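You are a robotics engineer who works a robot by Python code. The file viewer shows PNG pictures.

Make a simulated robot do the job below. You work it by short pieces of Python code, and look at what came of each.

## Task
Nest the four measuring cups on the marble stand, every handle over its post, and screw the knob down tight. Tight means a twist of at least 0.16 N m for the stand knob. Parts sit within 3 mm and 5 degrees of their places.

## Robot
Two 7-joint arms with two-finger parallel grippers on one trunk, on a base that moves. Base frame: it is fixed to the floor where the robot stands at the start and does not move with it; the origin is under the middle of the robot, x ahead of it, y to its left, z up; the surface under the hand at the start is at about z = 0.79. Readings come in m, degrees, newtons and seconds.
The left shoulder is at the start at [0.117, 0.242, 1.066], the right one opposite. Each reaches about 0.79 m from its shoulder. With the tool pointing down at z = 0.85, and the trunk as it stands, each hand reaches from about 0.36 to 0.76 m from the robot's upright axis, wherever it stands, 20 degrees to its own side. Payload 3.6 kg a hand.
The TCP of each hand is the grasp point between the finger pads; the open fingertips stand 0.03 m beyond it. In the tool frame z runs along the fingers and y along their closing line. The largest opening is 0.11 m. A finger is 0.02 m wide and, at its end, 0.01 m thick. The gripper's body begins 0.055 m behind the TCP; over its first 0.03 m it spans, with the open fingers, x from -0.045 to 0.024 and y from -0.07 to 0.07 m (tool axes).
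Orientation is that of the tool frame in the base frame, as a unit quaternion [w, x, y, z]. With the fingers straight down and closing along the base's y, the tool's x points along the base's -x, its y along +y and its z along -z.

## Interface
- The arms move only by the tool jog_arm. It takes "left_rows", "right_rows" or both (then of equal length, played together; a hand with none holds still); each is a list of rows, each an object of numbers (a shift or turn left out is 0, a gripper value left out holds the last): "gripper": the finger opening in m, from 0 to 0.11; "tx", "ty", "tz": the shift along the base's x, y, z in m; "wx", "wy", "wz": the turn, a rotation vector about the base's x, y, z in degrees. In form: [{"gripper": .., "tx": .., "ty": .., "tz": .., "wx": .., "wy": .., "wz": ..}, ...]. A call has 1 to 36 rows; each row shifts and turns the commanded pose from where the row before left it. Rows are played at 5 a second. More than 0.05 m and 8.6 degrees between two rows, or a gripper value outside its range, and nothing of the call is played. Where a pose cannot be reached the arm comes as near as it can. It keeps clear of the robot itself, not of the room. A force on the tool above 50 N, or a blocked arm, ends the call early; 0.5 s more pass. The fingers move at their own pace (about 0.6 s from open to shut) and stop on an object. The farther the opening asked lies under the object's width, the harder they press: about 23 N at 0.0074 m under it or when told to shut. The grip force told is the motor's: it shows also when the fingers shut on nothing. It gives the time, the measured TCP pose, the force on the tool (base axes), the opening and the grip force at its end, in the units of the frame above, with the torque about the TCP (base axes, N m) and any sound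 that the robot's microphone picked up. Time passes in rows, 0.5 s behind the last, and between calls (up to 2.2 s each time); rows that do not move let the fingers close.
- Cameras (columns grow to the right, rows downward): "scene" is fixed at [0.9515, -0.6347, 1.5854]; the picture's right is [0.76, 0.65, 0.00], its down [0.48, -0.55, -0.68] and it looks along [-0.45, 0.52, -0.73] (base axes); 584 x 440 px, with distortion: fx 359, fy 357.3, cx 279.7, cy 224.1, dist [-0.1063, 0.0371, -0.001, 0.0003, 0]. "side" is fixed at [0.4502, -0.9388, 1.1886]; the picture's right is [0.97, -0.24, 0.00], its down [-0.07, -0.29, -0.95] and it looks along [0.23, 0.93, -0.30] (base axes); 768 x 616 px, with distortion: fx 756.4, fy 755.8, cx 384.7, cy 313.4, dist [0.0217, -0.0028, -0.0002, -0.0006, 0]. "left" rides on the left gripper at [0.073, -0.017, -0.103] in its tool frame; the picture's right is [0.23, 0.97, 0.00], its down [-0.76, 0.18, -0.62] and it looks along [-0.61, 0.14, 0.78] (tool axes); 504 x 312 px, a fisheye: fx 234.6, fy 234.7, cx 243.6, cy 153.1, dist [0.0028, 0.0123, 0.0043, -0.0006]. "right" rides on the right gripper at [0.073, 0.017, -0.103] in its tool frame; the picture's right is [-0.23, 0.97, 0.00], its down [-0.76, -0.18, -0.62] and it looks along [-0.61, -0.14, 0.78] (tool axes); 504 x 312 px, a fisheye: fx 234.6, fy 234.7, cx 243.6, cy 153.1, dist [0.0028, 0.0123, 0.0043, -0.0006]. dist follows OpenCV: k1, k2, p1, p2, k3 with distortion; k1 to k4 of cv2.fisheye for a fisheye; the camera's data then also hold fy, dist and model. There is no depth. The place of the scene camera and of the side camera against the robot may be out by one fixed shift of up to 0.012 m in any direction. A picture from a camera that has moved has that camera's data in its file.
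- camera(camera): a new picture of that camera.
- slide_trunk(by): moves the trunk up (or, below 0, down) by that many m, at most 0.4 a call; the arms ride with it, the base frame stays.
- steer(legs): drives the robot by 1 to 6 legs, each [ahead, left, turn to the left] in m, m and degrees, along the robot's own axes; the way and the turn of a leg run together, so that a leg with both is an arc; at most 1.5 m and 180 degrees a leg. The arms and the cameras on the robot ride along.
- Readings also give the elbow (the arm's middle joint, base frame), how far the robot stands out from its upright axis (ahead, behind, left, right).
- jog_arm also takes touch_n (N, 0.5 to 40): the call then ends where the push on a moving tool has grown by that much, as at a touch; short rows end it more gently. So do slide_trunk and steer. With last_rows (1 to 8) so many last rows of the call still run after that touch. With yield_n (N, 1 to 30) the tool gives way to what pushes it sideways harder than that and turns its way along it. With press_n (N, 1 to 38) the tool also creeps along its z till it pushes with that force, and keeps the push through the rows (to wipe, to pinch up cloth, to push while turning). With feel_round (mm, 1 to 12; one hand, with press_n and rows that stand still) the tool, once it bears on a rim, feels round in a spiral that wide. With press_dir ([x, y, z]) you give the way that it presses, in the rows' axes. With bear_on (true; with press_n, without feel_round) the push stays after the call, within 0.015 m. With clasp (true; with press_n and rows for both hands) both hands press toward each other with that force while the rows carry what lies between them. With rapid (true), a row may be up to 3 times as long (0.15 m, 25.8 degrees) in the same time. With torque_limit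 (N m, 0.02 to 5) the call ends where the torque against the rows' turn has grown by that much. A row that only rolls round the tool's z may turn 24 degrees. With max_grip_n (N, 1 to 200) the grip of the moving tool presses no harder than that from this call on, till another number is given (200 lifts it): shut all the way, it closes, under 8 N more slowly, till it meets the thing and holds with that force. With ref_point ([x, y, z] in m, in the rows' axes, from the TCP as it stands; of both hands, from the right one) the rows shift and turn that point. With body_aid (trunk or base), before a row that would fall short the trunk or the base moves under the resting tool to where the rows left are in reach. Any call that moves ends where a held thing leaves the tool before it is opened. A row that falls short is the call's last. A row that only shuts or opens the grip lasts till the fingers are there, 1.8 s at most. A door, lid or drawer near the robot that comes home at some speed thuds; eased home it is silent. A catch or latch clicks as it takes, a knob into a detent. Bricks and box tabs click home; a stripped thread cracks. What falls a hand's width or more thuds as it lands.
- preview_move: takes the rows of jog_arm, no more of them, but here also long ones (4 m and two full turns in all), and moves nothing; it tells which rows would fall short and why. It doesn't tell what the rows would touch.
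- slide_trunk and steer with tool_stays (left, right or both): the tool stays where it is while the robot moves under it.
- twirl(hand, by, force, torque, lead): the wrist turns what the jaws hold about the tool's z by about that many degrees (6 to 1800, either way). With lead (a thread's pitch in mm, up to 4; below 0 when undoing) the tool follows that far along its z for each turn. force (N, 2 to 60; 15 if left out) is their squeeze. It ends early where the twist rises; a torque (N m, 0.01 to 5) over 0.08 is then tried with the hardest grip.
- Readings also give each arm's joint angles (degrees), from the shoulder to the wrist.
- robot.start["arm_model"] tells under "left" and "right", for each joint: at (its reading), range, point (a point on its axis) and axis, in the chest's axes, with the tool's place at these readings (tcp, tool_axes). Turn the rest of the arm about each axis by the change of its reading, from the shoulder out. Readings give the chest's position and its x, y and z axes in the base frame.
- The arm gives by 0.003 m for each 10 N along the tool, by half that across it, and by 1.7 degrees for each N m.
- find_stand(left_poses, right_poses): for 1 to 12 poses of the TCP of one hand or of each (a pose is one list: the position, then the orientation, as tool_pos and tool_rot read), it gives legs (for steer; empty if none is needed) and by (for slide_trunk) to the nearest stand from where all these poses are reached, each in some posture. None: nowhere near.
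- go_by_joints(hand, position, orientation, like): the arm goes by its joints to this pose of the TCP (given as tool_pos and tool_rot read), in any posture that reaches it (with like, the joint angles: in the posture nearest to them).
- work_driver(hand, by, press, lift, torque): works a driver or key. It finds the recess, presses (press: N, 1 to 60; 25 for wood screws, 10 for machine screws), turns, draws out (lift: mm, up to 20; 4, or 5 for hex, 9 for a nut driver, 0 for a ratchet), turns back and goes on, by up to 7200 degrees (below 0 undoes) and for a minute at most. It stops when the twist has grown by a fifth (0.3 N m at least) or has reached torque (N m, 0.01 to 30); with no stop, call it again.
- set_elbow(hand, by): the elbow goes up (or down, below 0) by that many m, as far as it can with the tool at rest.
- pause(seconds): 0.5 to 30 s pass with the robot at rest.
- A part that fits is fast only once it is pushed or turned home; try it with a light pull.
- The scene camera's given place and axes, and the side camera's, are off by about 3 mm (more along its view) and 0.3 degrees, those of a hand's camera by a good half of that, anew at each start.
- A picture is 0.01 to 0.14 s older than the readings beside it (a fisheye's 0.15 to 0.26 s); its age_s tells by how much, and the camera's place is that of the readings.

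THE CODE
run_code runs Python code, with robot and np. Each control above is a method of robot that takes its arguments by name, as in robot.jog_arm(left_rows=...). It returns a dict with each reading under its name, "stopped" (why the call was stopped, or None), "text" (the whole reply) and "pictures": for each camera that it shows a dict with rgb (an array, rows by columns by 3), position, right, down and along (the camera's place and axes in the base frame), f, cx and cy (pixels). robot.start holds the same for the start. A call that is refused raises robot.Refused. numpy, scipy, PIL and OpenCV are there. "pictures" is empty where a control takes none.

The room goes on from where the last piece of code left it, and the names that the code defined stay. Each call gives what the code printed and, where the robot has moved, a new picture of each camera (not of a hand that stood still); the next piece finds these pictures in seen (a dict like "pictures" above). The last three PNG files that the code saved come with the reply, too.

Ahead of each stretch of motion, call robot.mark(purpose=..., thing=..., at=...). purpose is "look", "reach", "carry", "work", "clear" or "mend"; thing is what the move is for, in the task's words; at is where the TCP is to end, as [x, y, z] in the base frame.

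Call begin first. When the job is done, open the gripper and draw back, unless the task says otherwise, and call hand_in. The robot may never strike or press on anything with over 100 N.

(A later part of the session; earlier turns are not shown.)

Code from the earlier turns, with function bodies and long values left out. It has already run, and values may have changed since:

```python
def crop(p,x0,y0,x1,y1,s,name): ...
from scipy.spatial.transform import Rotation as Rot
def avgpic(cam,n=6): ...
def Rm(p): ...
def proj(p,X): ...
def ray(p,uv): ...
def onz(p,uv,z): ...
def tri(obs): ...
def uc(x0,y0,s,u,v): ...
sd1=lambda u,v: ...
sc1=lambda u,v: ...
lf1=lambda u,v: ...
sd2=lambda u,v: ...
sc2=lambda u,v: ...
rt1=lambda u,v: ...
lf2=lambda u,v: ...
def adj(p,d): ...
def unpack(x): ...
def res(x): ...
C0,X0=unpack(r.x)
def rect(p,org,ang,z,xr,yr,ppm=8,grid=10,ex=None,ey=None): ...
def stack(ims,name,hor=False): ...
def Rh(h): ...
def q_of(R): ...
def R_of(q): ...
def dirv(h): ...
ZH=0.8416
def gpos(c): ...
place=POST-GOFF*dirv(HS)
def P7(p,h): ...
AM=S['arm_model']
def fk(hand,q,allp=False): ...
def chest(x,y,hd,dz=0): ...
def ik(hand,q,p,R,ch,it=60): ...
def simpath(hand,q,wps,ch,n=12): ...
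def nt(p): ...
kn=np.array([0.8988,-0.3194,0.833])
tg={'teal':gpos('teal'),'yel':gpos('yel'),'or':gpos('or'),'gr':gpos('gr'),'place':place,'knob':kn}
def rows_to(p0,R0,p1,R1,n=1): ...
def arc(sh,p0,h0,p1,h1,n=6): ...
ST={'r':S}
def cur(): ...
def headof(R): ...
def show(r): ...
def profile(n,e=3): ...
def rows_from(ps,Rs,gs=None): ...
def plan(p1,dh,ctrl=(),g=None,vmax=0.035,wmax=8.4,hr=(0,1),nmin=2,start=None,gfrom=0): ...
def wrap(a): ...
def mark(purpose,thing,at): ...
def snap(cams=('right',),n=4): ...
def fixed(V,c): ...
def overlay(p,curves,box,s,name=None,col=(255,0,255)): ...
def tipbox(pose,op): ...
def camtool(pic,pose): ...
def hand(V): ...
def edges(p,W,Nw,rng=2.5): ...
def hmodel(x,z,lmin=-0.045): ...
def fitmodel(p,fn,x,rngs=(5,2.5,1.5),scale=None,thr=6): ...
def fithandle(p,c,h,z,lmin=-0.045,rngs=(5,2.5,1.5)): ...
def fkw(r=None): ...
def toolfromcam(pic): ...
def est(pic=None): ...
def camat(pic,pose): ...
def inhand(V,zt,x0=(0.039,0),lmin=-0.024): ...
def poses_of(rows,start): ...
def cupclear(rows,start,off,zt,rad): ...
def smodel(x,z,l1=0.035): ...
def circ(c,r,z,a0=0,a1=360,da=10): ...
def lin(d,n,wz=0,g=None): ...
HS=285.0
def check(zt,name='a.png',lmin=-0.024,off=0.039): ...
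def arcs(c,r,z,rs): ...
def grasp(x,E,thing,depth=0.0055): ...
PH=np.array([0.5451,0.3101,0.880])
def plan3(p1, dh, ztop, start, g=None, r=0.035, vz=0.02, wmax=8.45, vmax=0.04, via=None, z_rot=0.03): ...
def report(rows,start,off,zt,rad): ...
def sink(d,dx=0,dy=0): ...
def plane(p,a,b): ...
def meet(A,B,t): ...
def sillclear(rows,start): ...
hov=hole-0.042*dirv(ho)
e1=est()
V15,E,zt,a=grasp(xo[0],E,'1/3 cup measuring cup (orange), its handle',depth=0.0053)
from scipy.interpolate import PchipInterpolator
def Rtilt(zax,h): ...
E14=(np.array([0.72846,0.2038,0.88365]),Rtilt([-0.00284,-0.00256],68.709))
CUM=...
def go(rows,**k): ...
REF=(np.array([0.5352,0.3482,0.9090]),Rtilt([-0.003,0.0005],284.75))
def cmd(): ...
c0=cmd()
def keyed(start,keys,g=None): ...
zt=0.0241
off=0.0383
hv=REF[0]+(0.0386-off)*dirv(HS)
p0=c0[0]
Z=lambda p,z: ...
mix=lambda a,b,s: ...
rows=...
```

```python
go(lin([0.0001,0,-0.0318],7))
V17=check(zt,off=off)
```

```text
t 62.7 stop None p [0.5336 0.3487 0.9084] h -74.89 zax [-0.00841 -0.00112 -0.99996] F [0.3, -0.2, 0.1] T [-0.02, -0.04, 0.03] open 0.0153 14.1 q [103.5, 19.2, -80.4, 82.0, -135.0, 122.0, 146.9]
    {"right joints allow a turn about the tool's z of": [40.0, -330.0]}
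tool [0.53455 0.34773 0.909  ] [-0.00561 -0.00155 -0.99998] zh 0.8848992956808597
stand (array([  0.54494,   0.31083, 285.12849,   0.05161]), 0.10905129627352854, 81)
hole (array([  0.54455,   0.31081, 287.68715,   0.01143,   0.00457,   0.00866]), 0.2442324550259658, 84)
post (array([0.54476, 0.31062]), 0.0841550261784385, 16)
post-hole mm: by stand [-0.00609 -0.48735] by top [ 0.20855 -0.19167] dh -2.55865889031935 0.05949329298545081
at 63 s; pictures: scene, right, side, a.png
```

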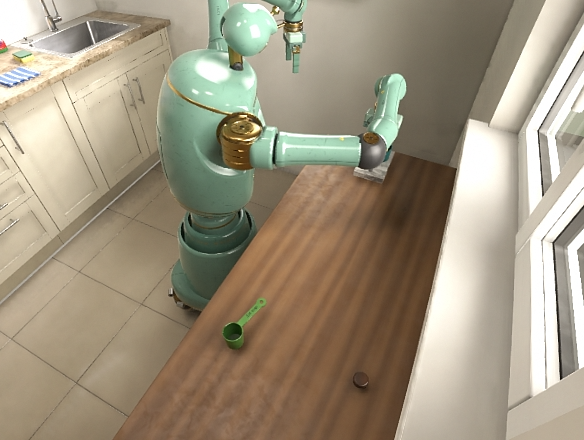

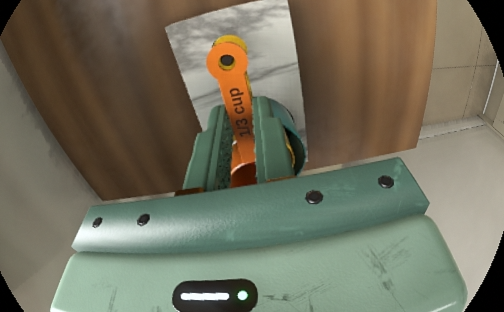

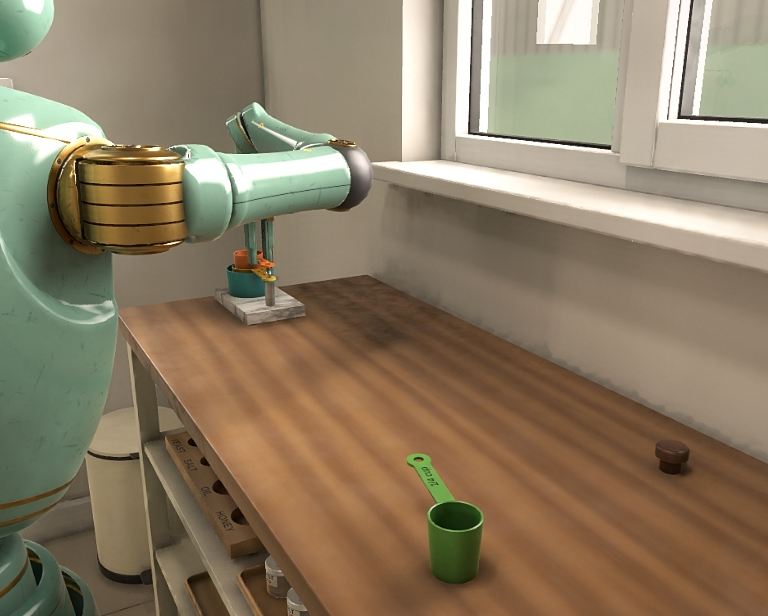

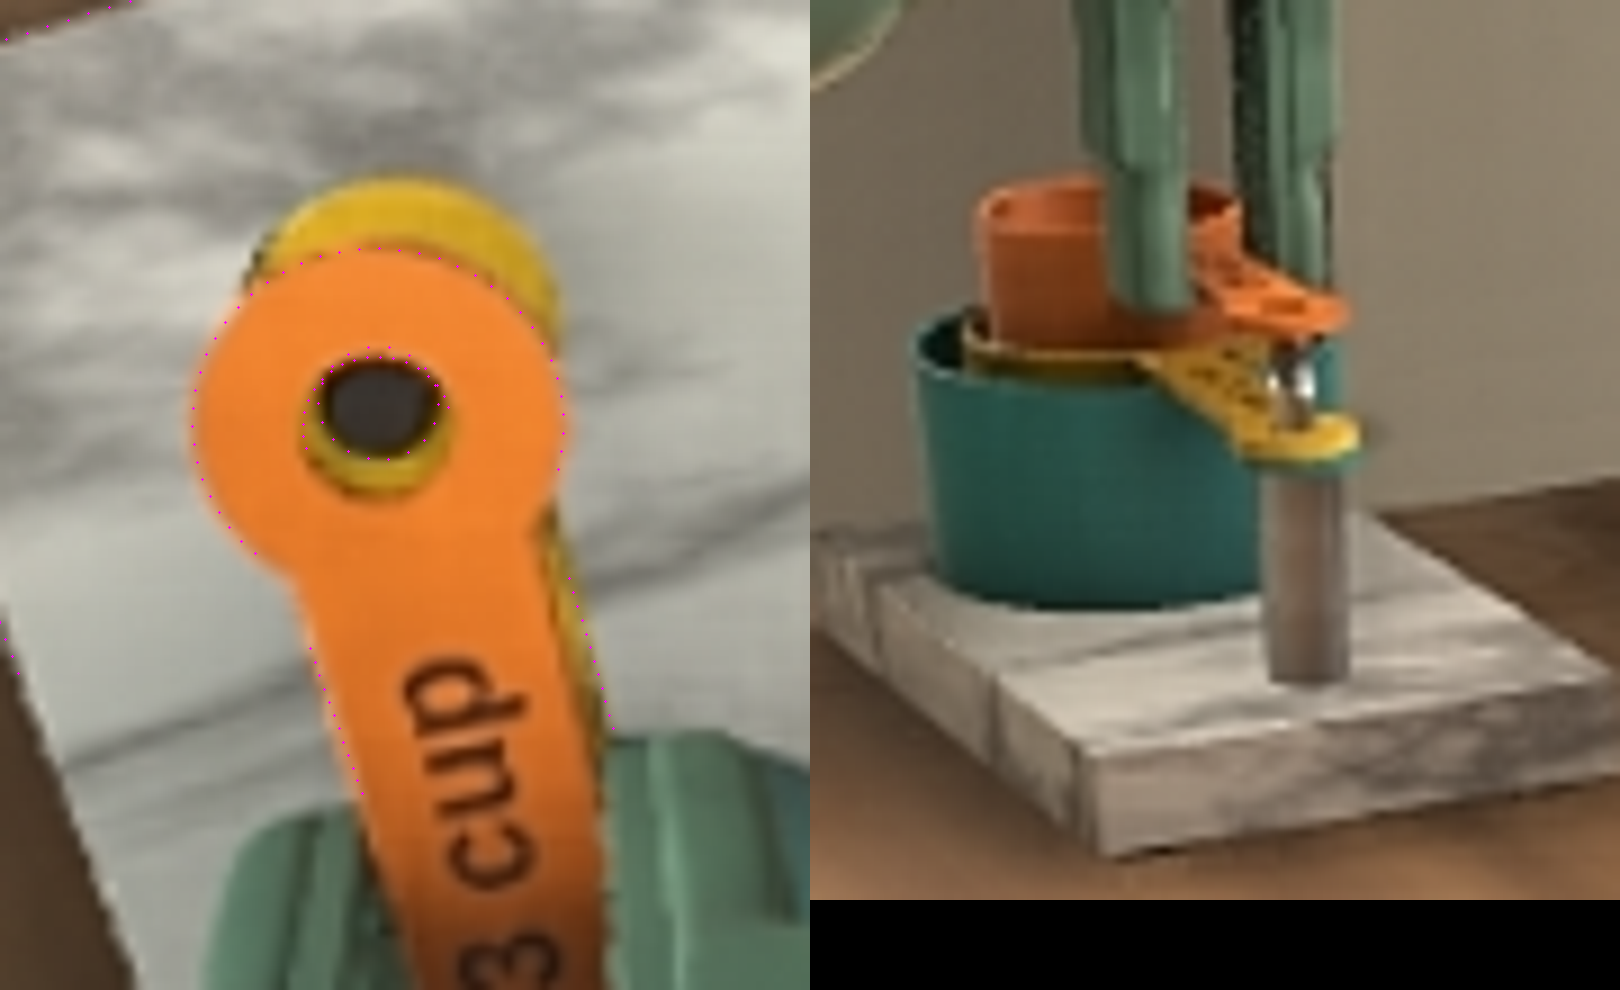

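```python
go(sink(0.0175,0.0003,-0.0002),touch_n=4)
ALIGN=(cmd()[0].copy(),cmd()[1],off)
V18=check(zt,off=off)
```

```text
t 65.1 stop None p [0.5338 0.3481 0.8921] h -75.05 zax [-0.00841 -0.0011  -0.99996] F [0.9, 0.4, 0.5] T [0.01, 0.0, 0.01] open 0.0153 13.3 q [101.5, 19.3, -80.6, 82.0, -135.8, 120.3, 147.7]
    {"right joints allow a turn about the tool's z of": [40.0, -330.0]}
tool [0.53573 0.34759 0.89192] [-0.00567 -0.00275 -0.99998] zh 0.8678680527953134
stand (array([  0.54603,   0.3109 , 285.26077,   0.05183]), 0.12715862353436413, 81)
hole (array([  0.54539,   0.31042, 284.96011,   0.01172,   0.0044 ,   0.00809]), 0.3399404116459381, 84)
post (array([0.5461 , 0.31067]), 0.14112110256391572, 16)
post-hole mm: by stand [ 0.241   -0.02484] by top [0.7044  0.24985] dh 0.30066819395432276 0.29805997733393497
at 65 s; pictures: scene, right, side, a.png
```

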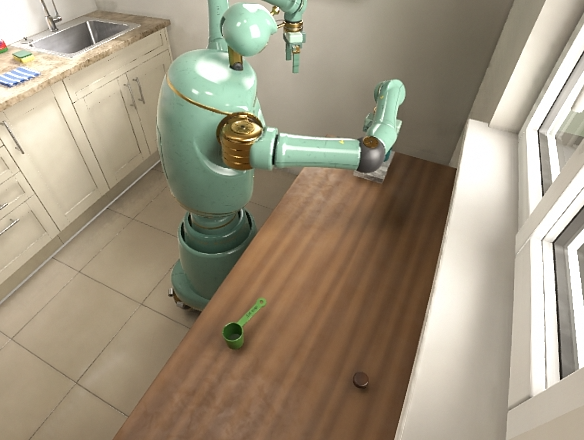

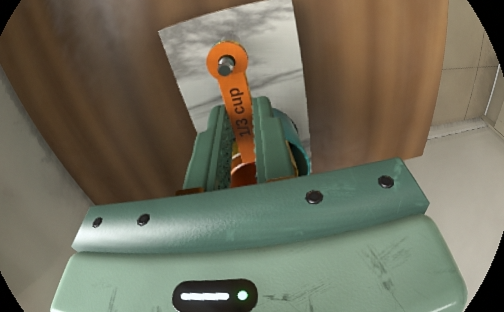

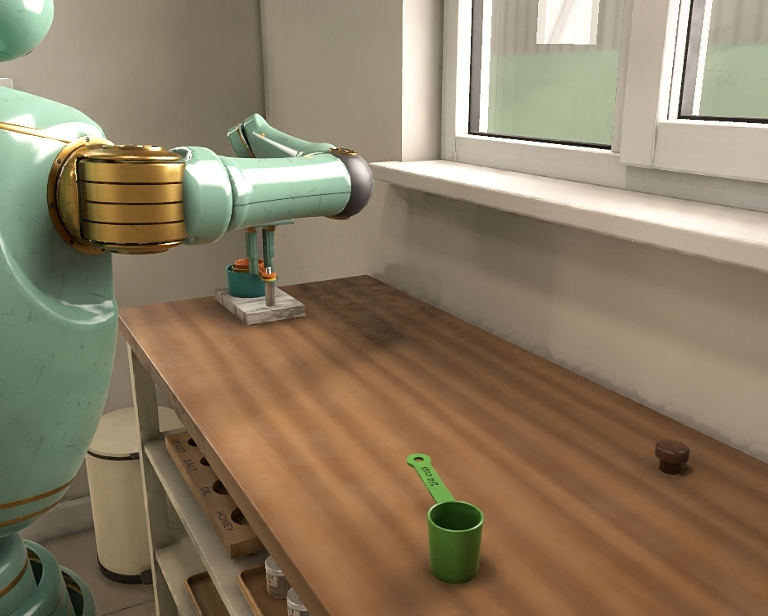

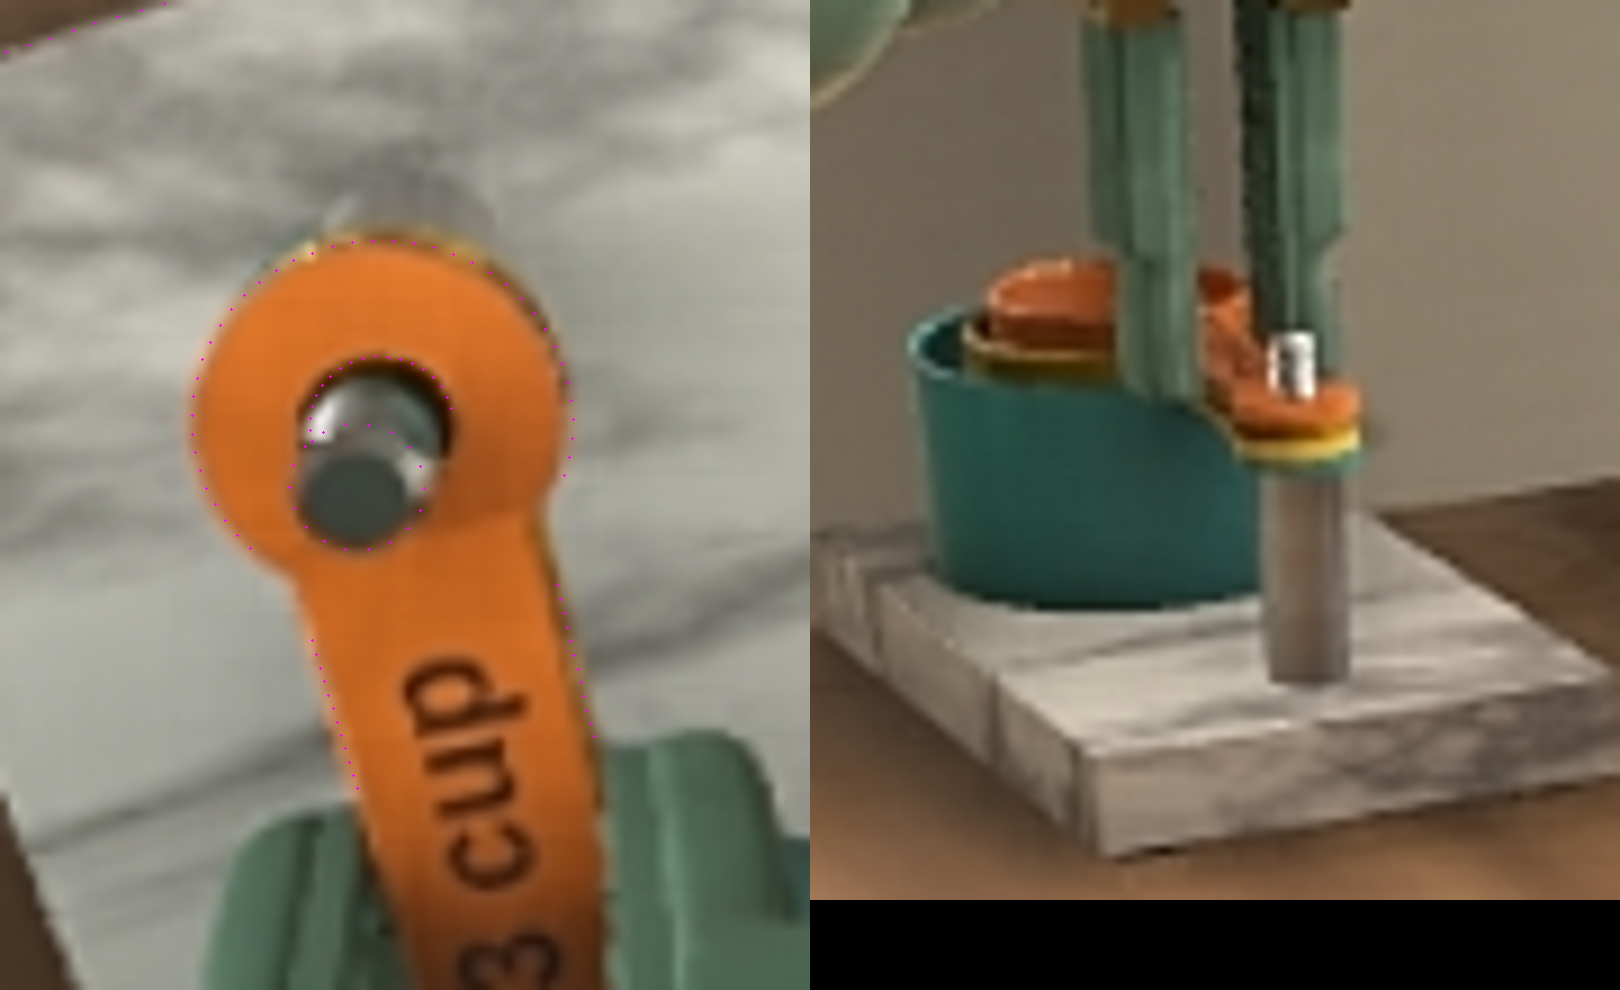

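```python
mark('clear','1/3 cup measuring cup (orange)',cmd()[0]+[0,0,0.024])
go([dict(gripper=0.0185),dict(gripper=0.0185),dict(gripper=0.034),dict(tz=0.005),dict(tz=0.011),dict(tz=0.008)])
c0=cmd(); hg=91.6; hole=np.array([0.6216,-0.3266,0]); hov=hole-0.039*dirv(hg); hov[2]=ZH+0.03+0.018
rows=plan(hov,hg-headof(c0[1]),ctrl=[c0[0]+[0.0,0,0.05],np.array([0.80,0.10,0.96]),np.array([0.74,-0.25,0.96]),hov+[0,0,0.04]],start=c0,vmax=0.045)
print(len(rows)); 
for p,R in poses_of(rows,c0): print(p.round(3),round(headof(R)))
print(robot.preview_move(right_rows=rows)['text'])
def thin(rows,start,k=2):
    P=[start]+poses_of(rows,start); idx=sorted(set(list(range(0,len(P),k))+[len(P)-1])); return rows_from([P[i][0] for i in idx],[P[i][1] for i in idx])
t=thin(rows,c0); back=[{k:-v for k,v in r.items()} for r in t[::-1]]
print(robot.preview_move(right_rows=t+[dict(tz=-0.024),dict(tz=0.024),dict(tz=0.03)]+back)['text'])
V19=snap(('right','side'))
stack([overlay(V19['right'],[],(170,10,330,190),5),overlay(fixed(V19,'side'),[],(215,230,305,330),9)],'a.png',True)
```

```text
t 66.6 stop None p [0.535  0.3497 0.9155] h -75.05 zax [ 0.00232 -0.00683 -0.99997] F [-0.3, 0.5, -0.4] T [-0.01, 0.03, 0.0] open 0.0344 0.1 q [104.6, 19.0, -80.8, 81.6, -134.8, 122.7, 146.5]
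    {"right joints allow a turn about the tool's z of": [40.0, -330.0]}
23
[0.537 0.346 0.921] -74
[0.549 0.333 0.932] -69
[0.57  0.307 0.94 ] -62
[0.592 0.275 0.946] -54
[0.613 0.242 0.95 ] -46
[0.631 0.207 0.952] -37
[0.647 0.171 0.954] -29
[0.661 0.134 0.955] -21
[0.673 0.096 0.955] -12
[0.683 0.058 0.955] -4
[0.69  0.02  0.954] 4
[ 0.696 -0.019  0.954] 12
[ 0.699 -0.058  0.952] 21
[ 0.7   -0.098  0.95 ] 29
[ 0.698 -0.137  0.948] 37
[ 0.694 -0.176  0.945] 46
[ 0.687 -0.215  0.941] 54
[ 0.678 -0.253  0.936] 62
[ 0.665 -0.289  0.93 ] 70
[ 0.65  -0.324  0.921] 79
[ 0.633 -0.352  0.909] 86
[ 0.624 -0.364  0.896] 90
[ 0.623 -0.366  0.89 ] 92
right hand would fall short: row 21, 22, 23 (row 21: joint 2, 5 at its end (1 is at the shoulder); short by 0.011 m and 2.0 degrees; another posture of the arm reaches the last pose; with body_aid the robot looks for a place from which the rows are in reach)
right hand would fall short: row 11, 12, 13, 14, 15, 16 (row 11: joint 2, 5 at its end (1 is at the shoulder); short by 0.032 m and 7.0 degrees; another posture of the arm reaches the last pose; with body_aid the robot looks for a place from which the rows are in reach)
at 67 s; pictures: scene, right, side, a.png
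```

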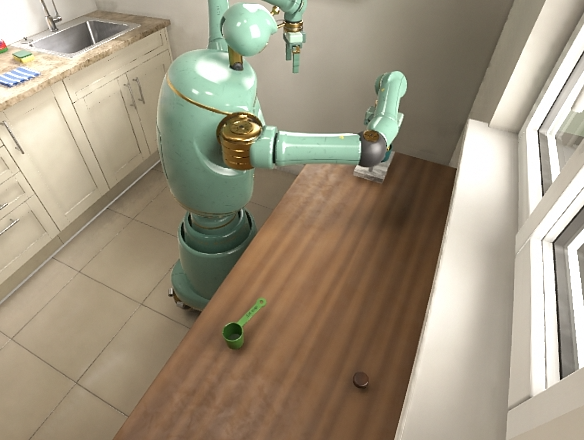

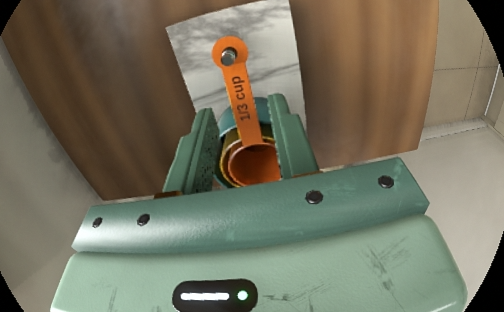

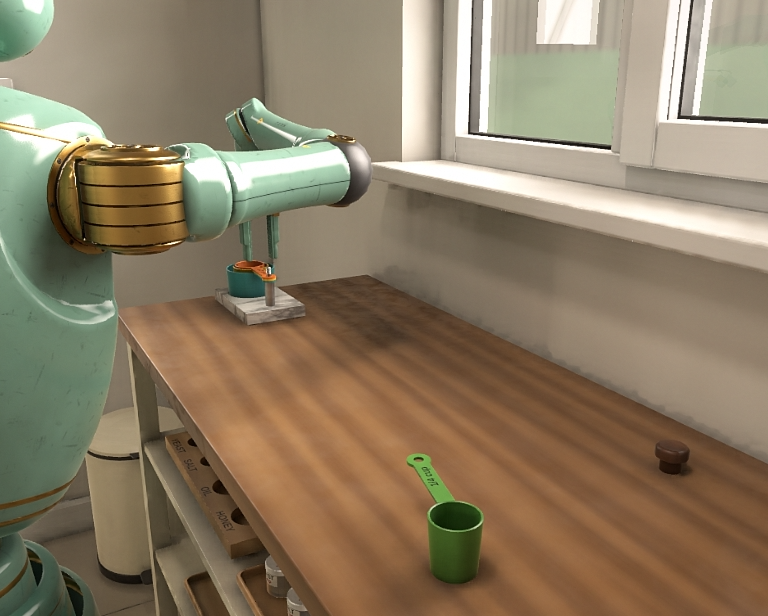

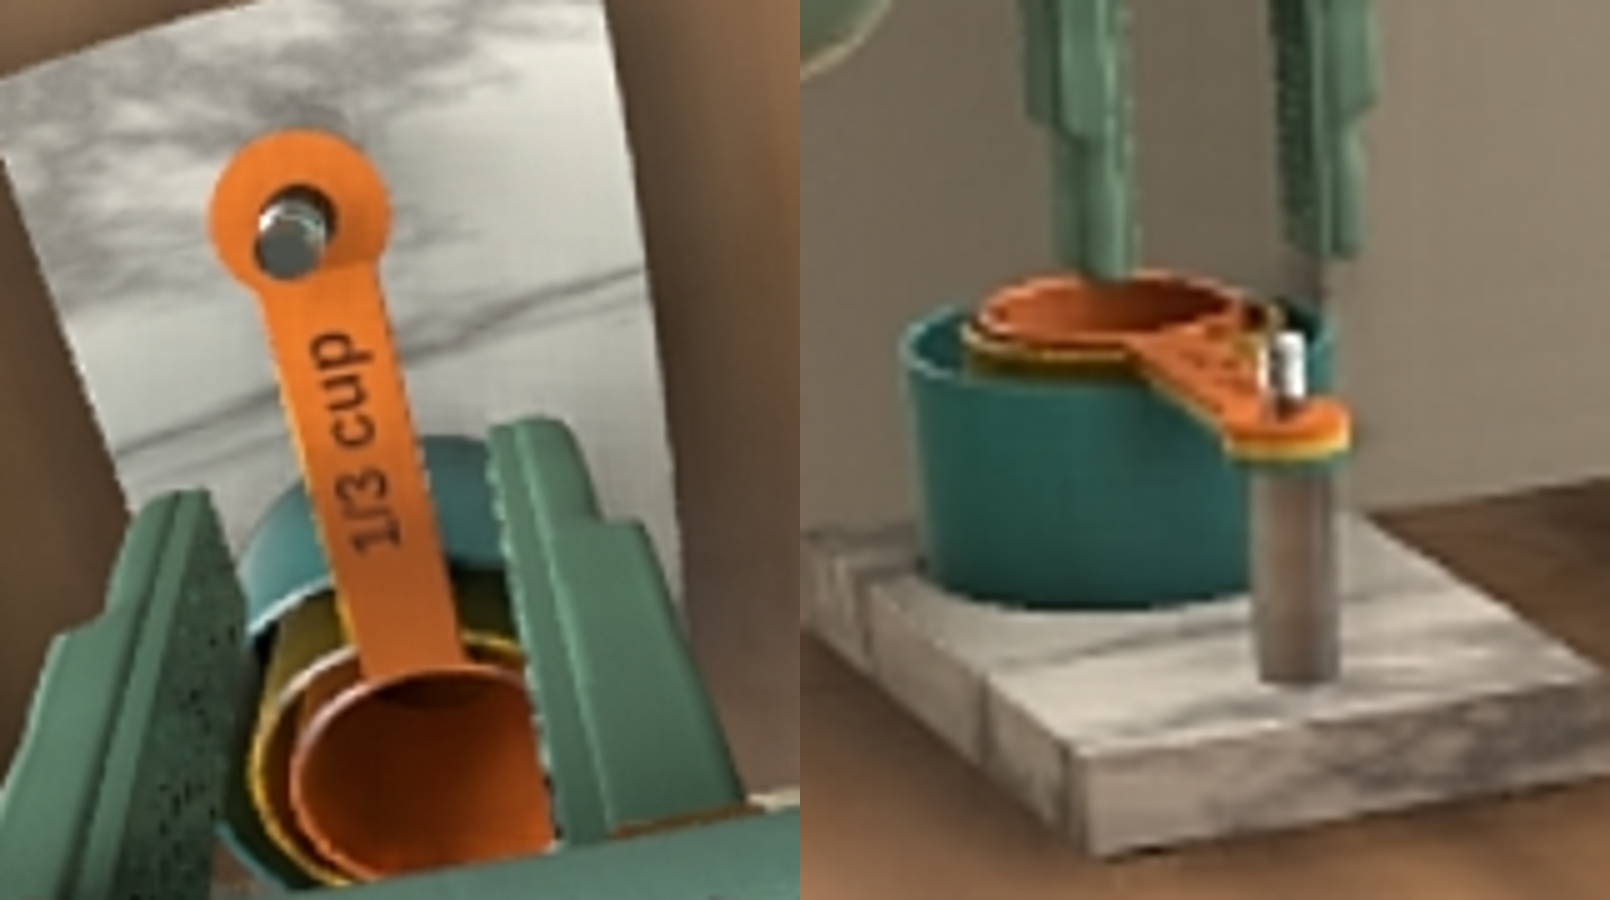

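```python
bx,by,bh=ST['r']['robot x, y, heading']; q0=ST['r']['right_joint angles']
for d in [0,-10,-14,-18]:
    ch=chest(bx,by,bh+d+0.1); sh=ch[0]+ch[1]@np.array(AM['right']['point'][1]); print('turn',d,sh,{k:round(float(np.linalg.norm((v-sh)[:2])),3) for k,v in tg.items() if k in('gr','place','knob')})
    p0=ch[0]+ch[1]@fk('right',q0)[0]
    w=[(p0,-75+d),(np.array([0.69,0.02,0.95]),4),(np.array([0.687,-0.215,0.94]),54),(gpos('gr'),92),(gpos('gr')+[0.01,0.02,0.05],88),(np.array([0.69,-0.1,0.96]),20),(Z(place,0.965),-75),(Z(place,0.9),-75),(np.array([0.75,-0.05,0.93]),-110),(kn,-140),(np.array([0.75,-0.05,0.93]),-110),(Z(PH,0.92),-75)]
    simpath('right',q0,w,ch,8)
```

```text
turn 0 [ 0.37811 -0.11402  1.0652 ] {'gr': 0.35, 'place': 0.486, 'knob': 0.56}
[0.69 0.02 0.95] 4 [ 123.   85.  -94.  121. -126.  126.   40.] err 0.0 0.0
[ 0.687 -0.215  0.94 ] 54 [ 111.  127.  -79.  125. -132.  131.  -52.] err 0.0 0.0
[ 0.623 -0.365  0.866] 92 [ 129.  147.  -89.  115. -164.  150. -136.] err 0.032 0.032
[ 0.633 -0.345  0.916] 88 [ 126.  147.  -81.  121. -164.  158. -134.] err 0.0048 0.0288
[ 0.69 -0.1   0.96] 20 [ 151.  107. -108.  126. -159.  164.  -20.] err 0.0 0.0
[0.534 0.347 0.965] -75 [ 130.   17. -110.   81.  -95.   99.  154.] err 0.0 0.0
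[0.534 0.347 0.9  ] -75 [ 123.   18. -111.   83.  -98.   92.  160.] err 0.0 0.0
[ 0.75 -0.05  0.93] -110 [ 159.   96. -129.  113. -138.  133.  131.] err 0.0 0.0
[ 0.899 -0.319  0.833] -140 [ 163.  105. -130.   54. -149.  117.  106.] err 0.0 0.0
[ 0.75 -0.05  0.93] -110 [ 163.   97. -133.  113. -139.  134.  130.] err 0.0 0.0
[0.545 0.31  0.92 ] -75 [ 132.   22. -119.   92.  -90.   86.  161.] err 0.0 0.0
turn -10 [ 0.364   -0.15868  1.0652 ] {'gr': 0.331, 'place': 0.533, 'knob': 0.558}
[0.69 0.02 0.95] 4 [ 123.   66.  -96.  113. -120.  118.   45.] err 0.0 0.0
[ 0.687 -0.215  0.94 ] 54 [ 125.  109.  -91.  124. -138.  138.  -48.] err 0.0 0.0
[ 0.623 -0.365  0.866] 92 [ 114.  139.  -94.  125. -134.  117. -104.] err 0.0 0.0
[ 0.633 -0.345  0.916] 88 [ 111.  134.  -83.  125. -131.  126. -100.] err 0.0 0.0
[ 0.69 -0.1   0.96] 20 [ 141.   88. -109.  122. -127.  129.   10.] err 0.0 0.0
[0.534 0.347 0.965] -75 [ 117.    1.  -90.   64. -119.  117.  140.] err 0.0 0.0
[0.534 0.347 0.9  ] -75 [ 109.    2.  -91.   67. -122.  110.  145.] err 0.0 0.0
[ 0.75 -0.05  0.93] -110 [ 117.   76.  -93.  107. -126.  119.  142.] err 0.0 0.0
[ 0.899 -0.319  0.833] -140 [ 107.   84. -101.   55. -114.   98.  122.] err 0.0 0.0
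[ 0.75 -0.05  0.93] -110 [ 118.   76.  -94.  107. -125.  119.  142.] err 0.0 0.0
[0.545 0.31  0.92 ] -75 [ 112.   10.  -91.   78. -120.  112.  148.] err 0.0 0.0
turn -14 [ 0.35621 -0.17575  1.0652 ] {'gr': 0.327, 'place': 0.552, 'knob': 0.561}
[0.69 0.02 0.95] 4 [ 122.   59.  -96.  110. -118.  116.   46.] err 0.0 0.0
[ 0.687 -0.215  0.94 ] 54 [ 132.  101.  -99.  123. -136.  135.  -44.] err 0.0 0.0
[ 0.623 -0.365  0.866] 92 [ 118.  133.  -96.  126. -136.  120. -102.] err 0.0 0.0
[ 0.633 -0.345  0.916] 88 [ 115.  127.  -86.  126. -135.  130.  -99.] err 0.0 0.0
[ 0.69 -0.1   0.96] 20 [ 140.   80. -111.  120. -121.  122.   15.] err 0.0 0.0
[0.534 0.347 0.965] -75 [ 117.   -7.  -90.   55. -119.  117.  136.] err 0.0 0.0
[0.534 0.347 0.9  ] -75 [ 109.   -5.  -91.   58. -122.  110.  141.] err 0.0 0.0
[ 0.75 -0.05  0.93] -110 [ 116.   69.  -93.  104. -124.  118.  143.] err 0.0 0.0
[ 0.899 -0.319  0.833] -140 [ 104.   78.  -98.   53. -115.   99.  122.] err 0.0 0.0
[ 0.75 -0.05  0.93] -110 [ 116.   69.  -93.  104. -124.  118.  143.] err 0.0 0.0
[0.545 0.31  0.92 ] -75 [ 112.    3.  -91.   71. -120.  112.  144.] err 0.0 0.0
turn -18 [ 0.34725 -0.19222  1.0652 ] {'gr': 0.325, 'place': 0.57, 'knob': 0.566}
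[0.69 0.02 0.95] 4 [ 121.   52.  -96.  106. -117.  114.   46.] err 0.0 0.0
[ 0.687 -0.215  0.94 ] 54 [ 136.   94. -106.  121. -131.  130.  -39.] err 0.0 0.0
[ 0.623 -0.365  0.866] 92 [ 122.  126. -100.  126. -138.  122. -100.] err 0.0 0.0
[ 0.633 -0.345  0.916] 88 [ 120.  120.  -90.  126. -137.  132.  -97.] err 0.0 0.0
[ 0.69 -0.1   0.96] 20 [ 137.   72. -110.  117. -116.  117.   18.] err 0.0 0.0
[0.534 0.347 0.965] -75 [ 117.  -15.  -90.   45. -120.  117.  129.] err 0.0 0.0
[0.534 0.347 0.9  ] -75 [ 109.  -14.  -91.   49. -122.  111.  135.] err 0.0 0.0
[ 0.75 -0.05  0.93] -110 [ 114.   62.  -91.  100. -124.  117.  143.] err 0.0 0.0
[ 0.899 -0.319  0.833] -140 [ 102.   71.  -95.   51. -117.  100.  122.] err 0.0 0.0
[ 0.75 -0.05  0.93] -110 [ 115.   62.  -92.  100. -124.  117.  143.] err 0.0 0.0
[0.545 0.31  0.92 ] -75 [ 112.   -4.  -90.   63. -121.  112.  140.] err 0.0 0.0
at 67 s; pictures: none, as the robot has not moved
```

```python
mark('reach','1/4 cup measuring cup (green), its handle',gpos('gr'))
go([dict(tz=0.008,tx=0.001,ty=-0.001),dict(tz=0.009,tx=0.004,ty=-0.005),dict(tz=0.004,tx=0.004,ty=-0.005)])
b0=ST['r']['robot x, y, heading']; c0=cmd()
r=robot.steer(legs=[[0,0,-12.0]]); show(r); b1=r['robot x, y, heading']; print(b0,b1)
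Rz=Rot.from_euler('z',b1[2]-b0[2],degrees=True)
pn=Rz.apply(c0[0]-[b0[0],b0[1],0])+[b1[0],b1[1],0]; CUM['p']=pn-REF[0]; CUM['R']=Rz*CUM['R']
c0=cmd(); E=est(); print(c0[0],headof(c0[1]),E[0],headof(E[1]))
rows=plan(hov,hg-headof(c0[1]),ctrl=[np.array([0.72,0.05,0.95]),np.array([0.72,-0.25,0.95]),hov+[0,0,0.04]],start=c0,vmax=0.045)
pv=robot.preview_move(right_rows=rows)['text']; print(len(rows),pv)
t=thin(rows,c0); gp=(hov-[0,0,0.024],Rh(hg))
rb=plan(Z(place,0.965),-75-hg,ctrl=[hov+[0,0,0.04],np.array([0.72,-0.25,0.97]),np.array([0.72,0.05,0.98])],start=gp,vmax=0.045)
pv2=robot.preview_move(right_rows=t+[dict(tz=-0.024)]+thin(rb,gp)+[dict(tz=-0.07)])['text']; print(pv2)
if pv.startswith('every') and pv2.startswith('every'):
    go(rows)
```

```text
t 67.7 stop None p [0.5438 0.3376 0.9361] h -75.05 zax [ 0.00232 -0.00683 -0.99997] F [-0.2, 0.3, -0.2] T [0.0, 0.03, 0.03] open 0.0344 0.0 q [107.1, 21.3, -80.6, 83.3, -133.5, 124.8, 145.0]
    {"right joints allow a turn about the tool's z of": [40.0, -320.0]}
t 69.1 stop None p [0.6173 0.2389 0.9373] h -86.92 zax [-0.0013  -0.00428 -0.99999] F [0.2, 0.0, 0.6] T [-0.04, 0.03, 0.0] open 0.0344 0.1 q [107.1, 21.3, -80.7, 83.3, -133.5, 124.8, 144.9]
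[0.1158, -0.0558, 51.6] [0.1133, -0.0556, 39.7]
[0.6139  0.24004 0.9367 ] -87.05 [0.61764 0.23875 0.93663] -86.9217396248153
25 every row is in reach
every row is in reach
t 74.4 stop None p [ 0.6248 -0.3666  0.8896] h 91.62 zax [-0.00012  0.00848 -0.99996] F [0.1, -1.0, -0.1] T [0.01, -0.01, 0.02] open 0.0344 0.0 q [110.0, 134.8, -88.3, 124.1, -128.9, 117.4, -101.9]
    {"right joints allow a turn about the tool's z of": [300.0, -80.0]}
at 74 s; pictures: scene, right, left, side
```

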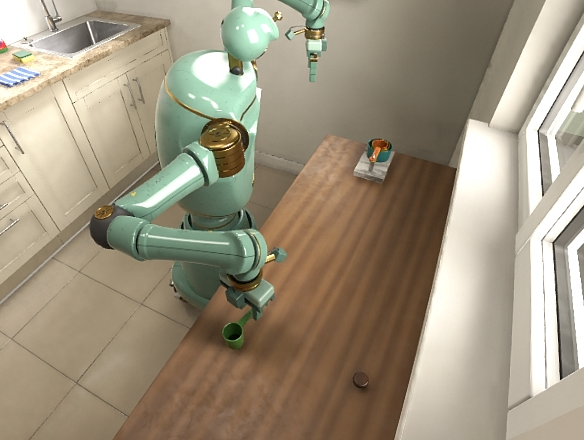

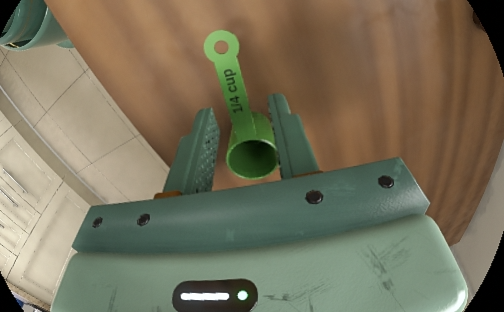

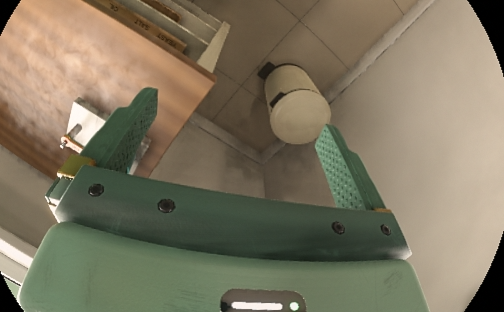

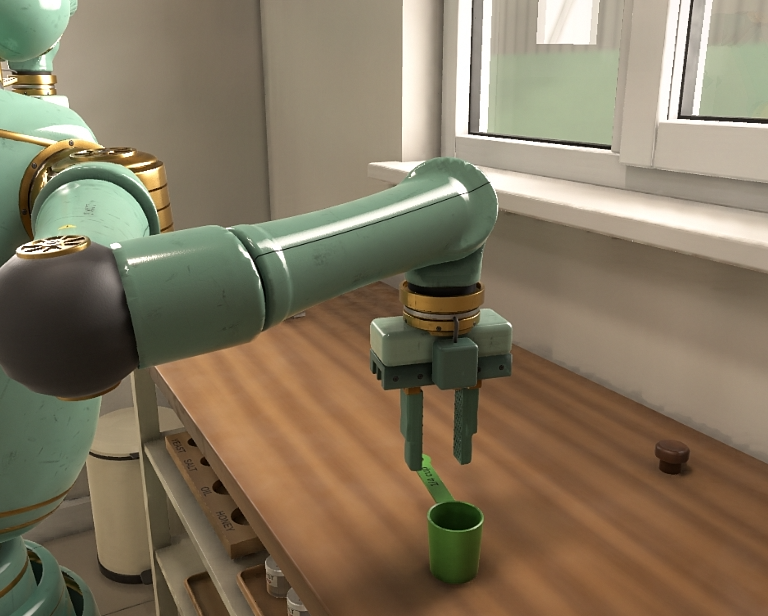

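```python
V20=snap(('right','side','scene')); E=est(V20['right']); pc=camat(V20['right'],E)
h0=onz(pc,(221,47),ZH); xg=fithandle(pc,h0,hg,ZH); print(E[0],E[1].as_matrix()[:,2],headof(E[1]),cmd()[0],xg)
print(fkw()[1].as_matrix()[:,2],toolfromcam(V20['right'])[1].as_matrix()[:,2])
stack([overlay(pc,[hmodel(xg[0],ZH)[0]],(180,20,300,150),7),overlay(fixed(V20,'side'),[tipbox(E,0.0344),hmodel(np.r_[X0['gr_hole'][:2],91.6,.0115,.0046,.008],ZH,-0.07)[0]],(390,430,500,540),8)],'a.png',True)
crop(V20['scene'],345,125,405,190,14,'b.png')
```

```text
[ 0.62538 -0.36731  0.88971] [-0.00155  0.00845 -0.99996] 91.59495821792079 [ 0.62269 -0.36558  0.8896 ] (array([ 0.61978, -0.32432, 92.19818,  0.01146,  0.00473,  0.00797]), 0.18894554023486487, 126)
[ 0.00003  0.00807 -0.99997] [-0.00336  0.00859 -0.99996]
at 74 s; pictures: a.png, b.png
```

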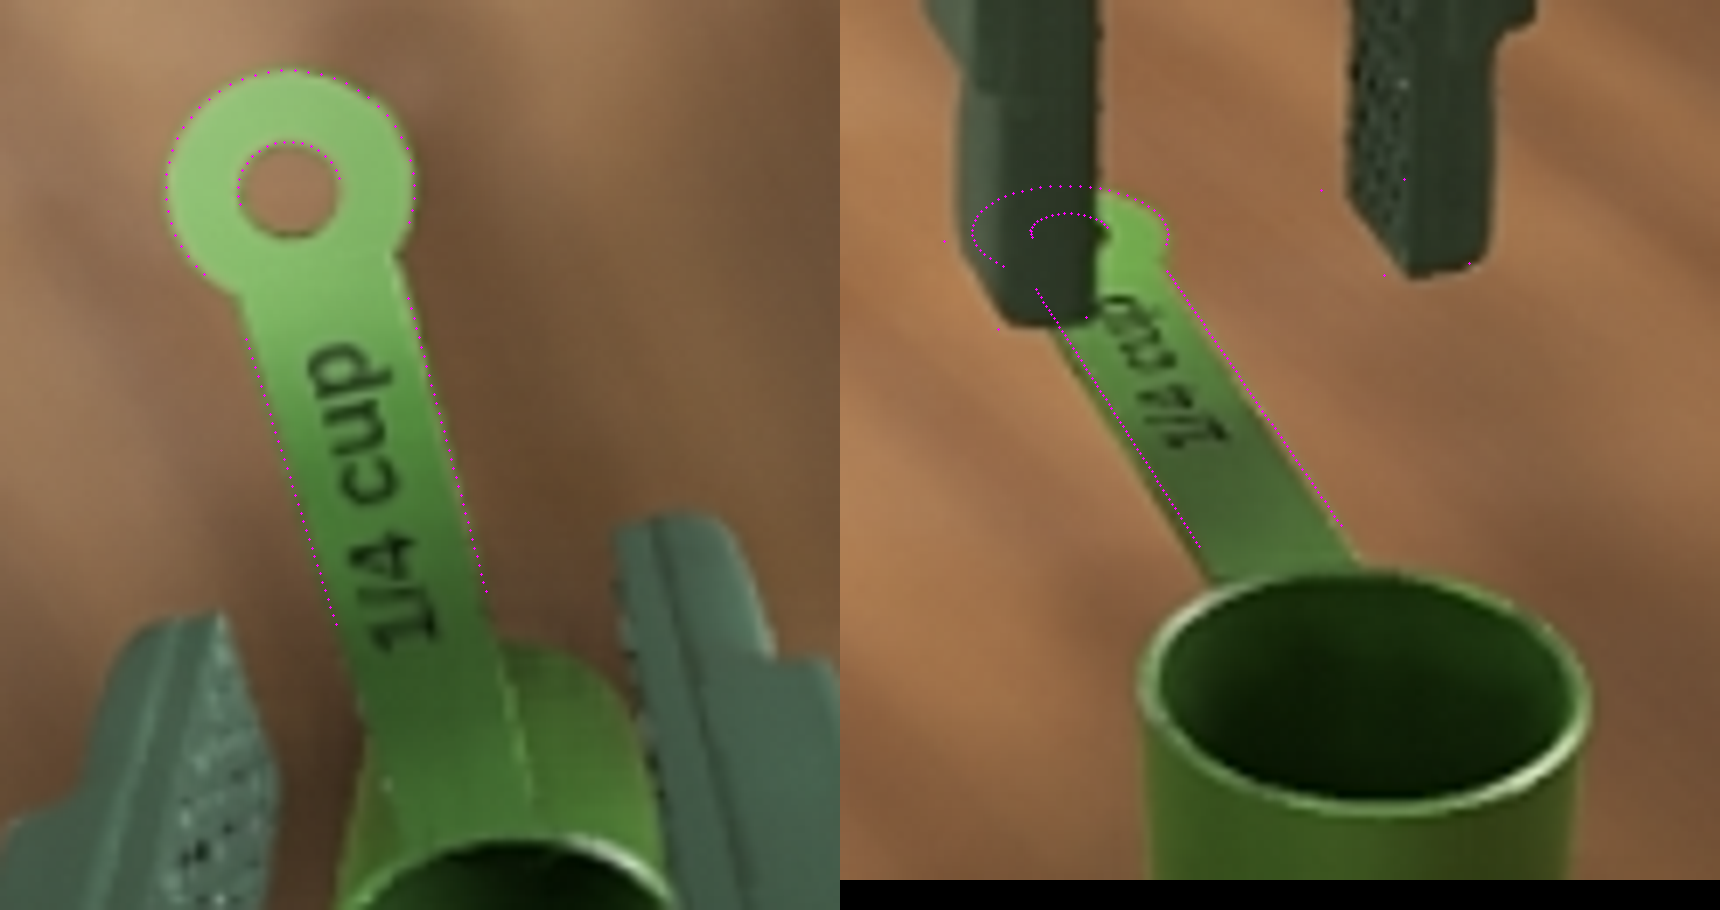

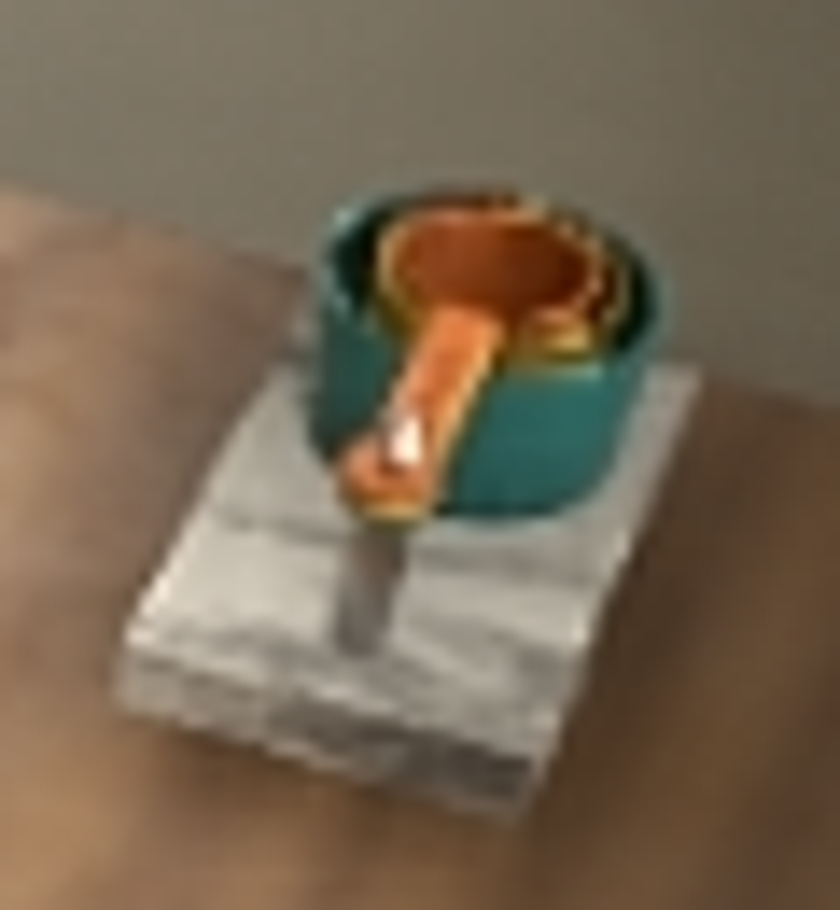

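```python
V21,E,zt,a=grasp(xg[0],E,'1/4 cup measuring cup (green), its handle',depth=0.0055)
off=a[0][0]
stack([overlay(V21['right'],[],(180,20,300,150),7),overlay(fixed(V21,'side'),[],(390,440,500,590),6)],'a.png',True)
print('cmd',cmd()[0],cmd()[1].as_matrix()[:,2],headof(cmd()[1]))
pc19=camat(V19['right'],toolfromcam(V19['right']))
xs=fitmodel(pc19,lambda x:smodel(x,0.813),[PH[0],PH[1],HS,0.0512]); print('stand',xs)
pc19['position']=pc19['position']-[0,0,(pc19['position'][2]-0.813)*(1-0.0516/xs[0][3])]
xs=fitmodel(pc19,lambda x:smodel(x,0.813),[PH[0],PH[1],HS,0.0512]); print('stand',xs); print('orange on stand',fithandle(pc19,PH,HS,0.864,lmin=-0.05))
rect(pc19,np.r_[xs[0][:2]+[-.0002,-.0003],0]-0.098*dirv(xs[0][2]),xs[0][2],0.864,(-20,120),(-55,55),ppm=8).save('c.png')
```

```text
t 76.6 stop None p [ 0.6199 -0.3622  0.867 ] h 92.59 zax [ 0.00427 -0.00132 -0.99999] F [-0.7, 0.8, -0.4] T [0.05, 0.0, 0.02] open 0.0152 14.2 q [111.1, 135.5, -93.3, 125.8, -130.1, 113.0, -99.6]
    {"right joints allow a turn about the tool's z of": [290.0, -80.0]}
target [ 0.62128 -0.36329  0.8661 ] est [ 0.62143 -0.36282  0.86665] [ 0.00316 -0.00137 -0.99999] 92.6099542854301
zt 0.025051869667185978 (array([0.03874, 0.00047, 1.38067, 0.01161, 0.00486, 0.00796]), 0.19134804358943835, 84)
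cmd [ 0.61859 -0.36157  0.86599] [ 0.00164 -0.00843 -0.99996] 92.20258689136277
stand (array([  0.54855,   0.31119, 285.16387,   0.05324]), 0.10580049668567491, 81)
stand (array([  0.54807,   0.31087, 285.15812,   0.05161]), 0.11130400868724866, 81)
orange on stand (array([  0.54734,   0.31062, 284.47232,   0.01145,   0.00456,   0.00802]), 0.200623960863888, 138)
at 77 s; pictures: scene, right, side, a.png, c.png
```

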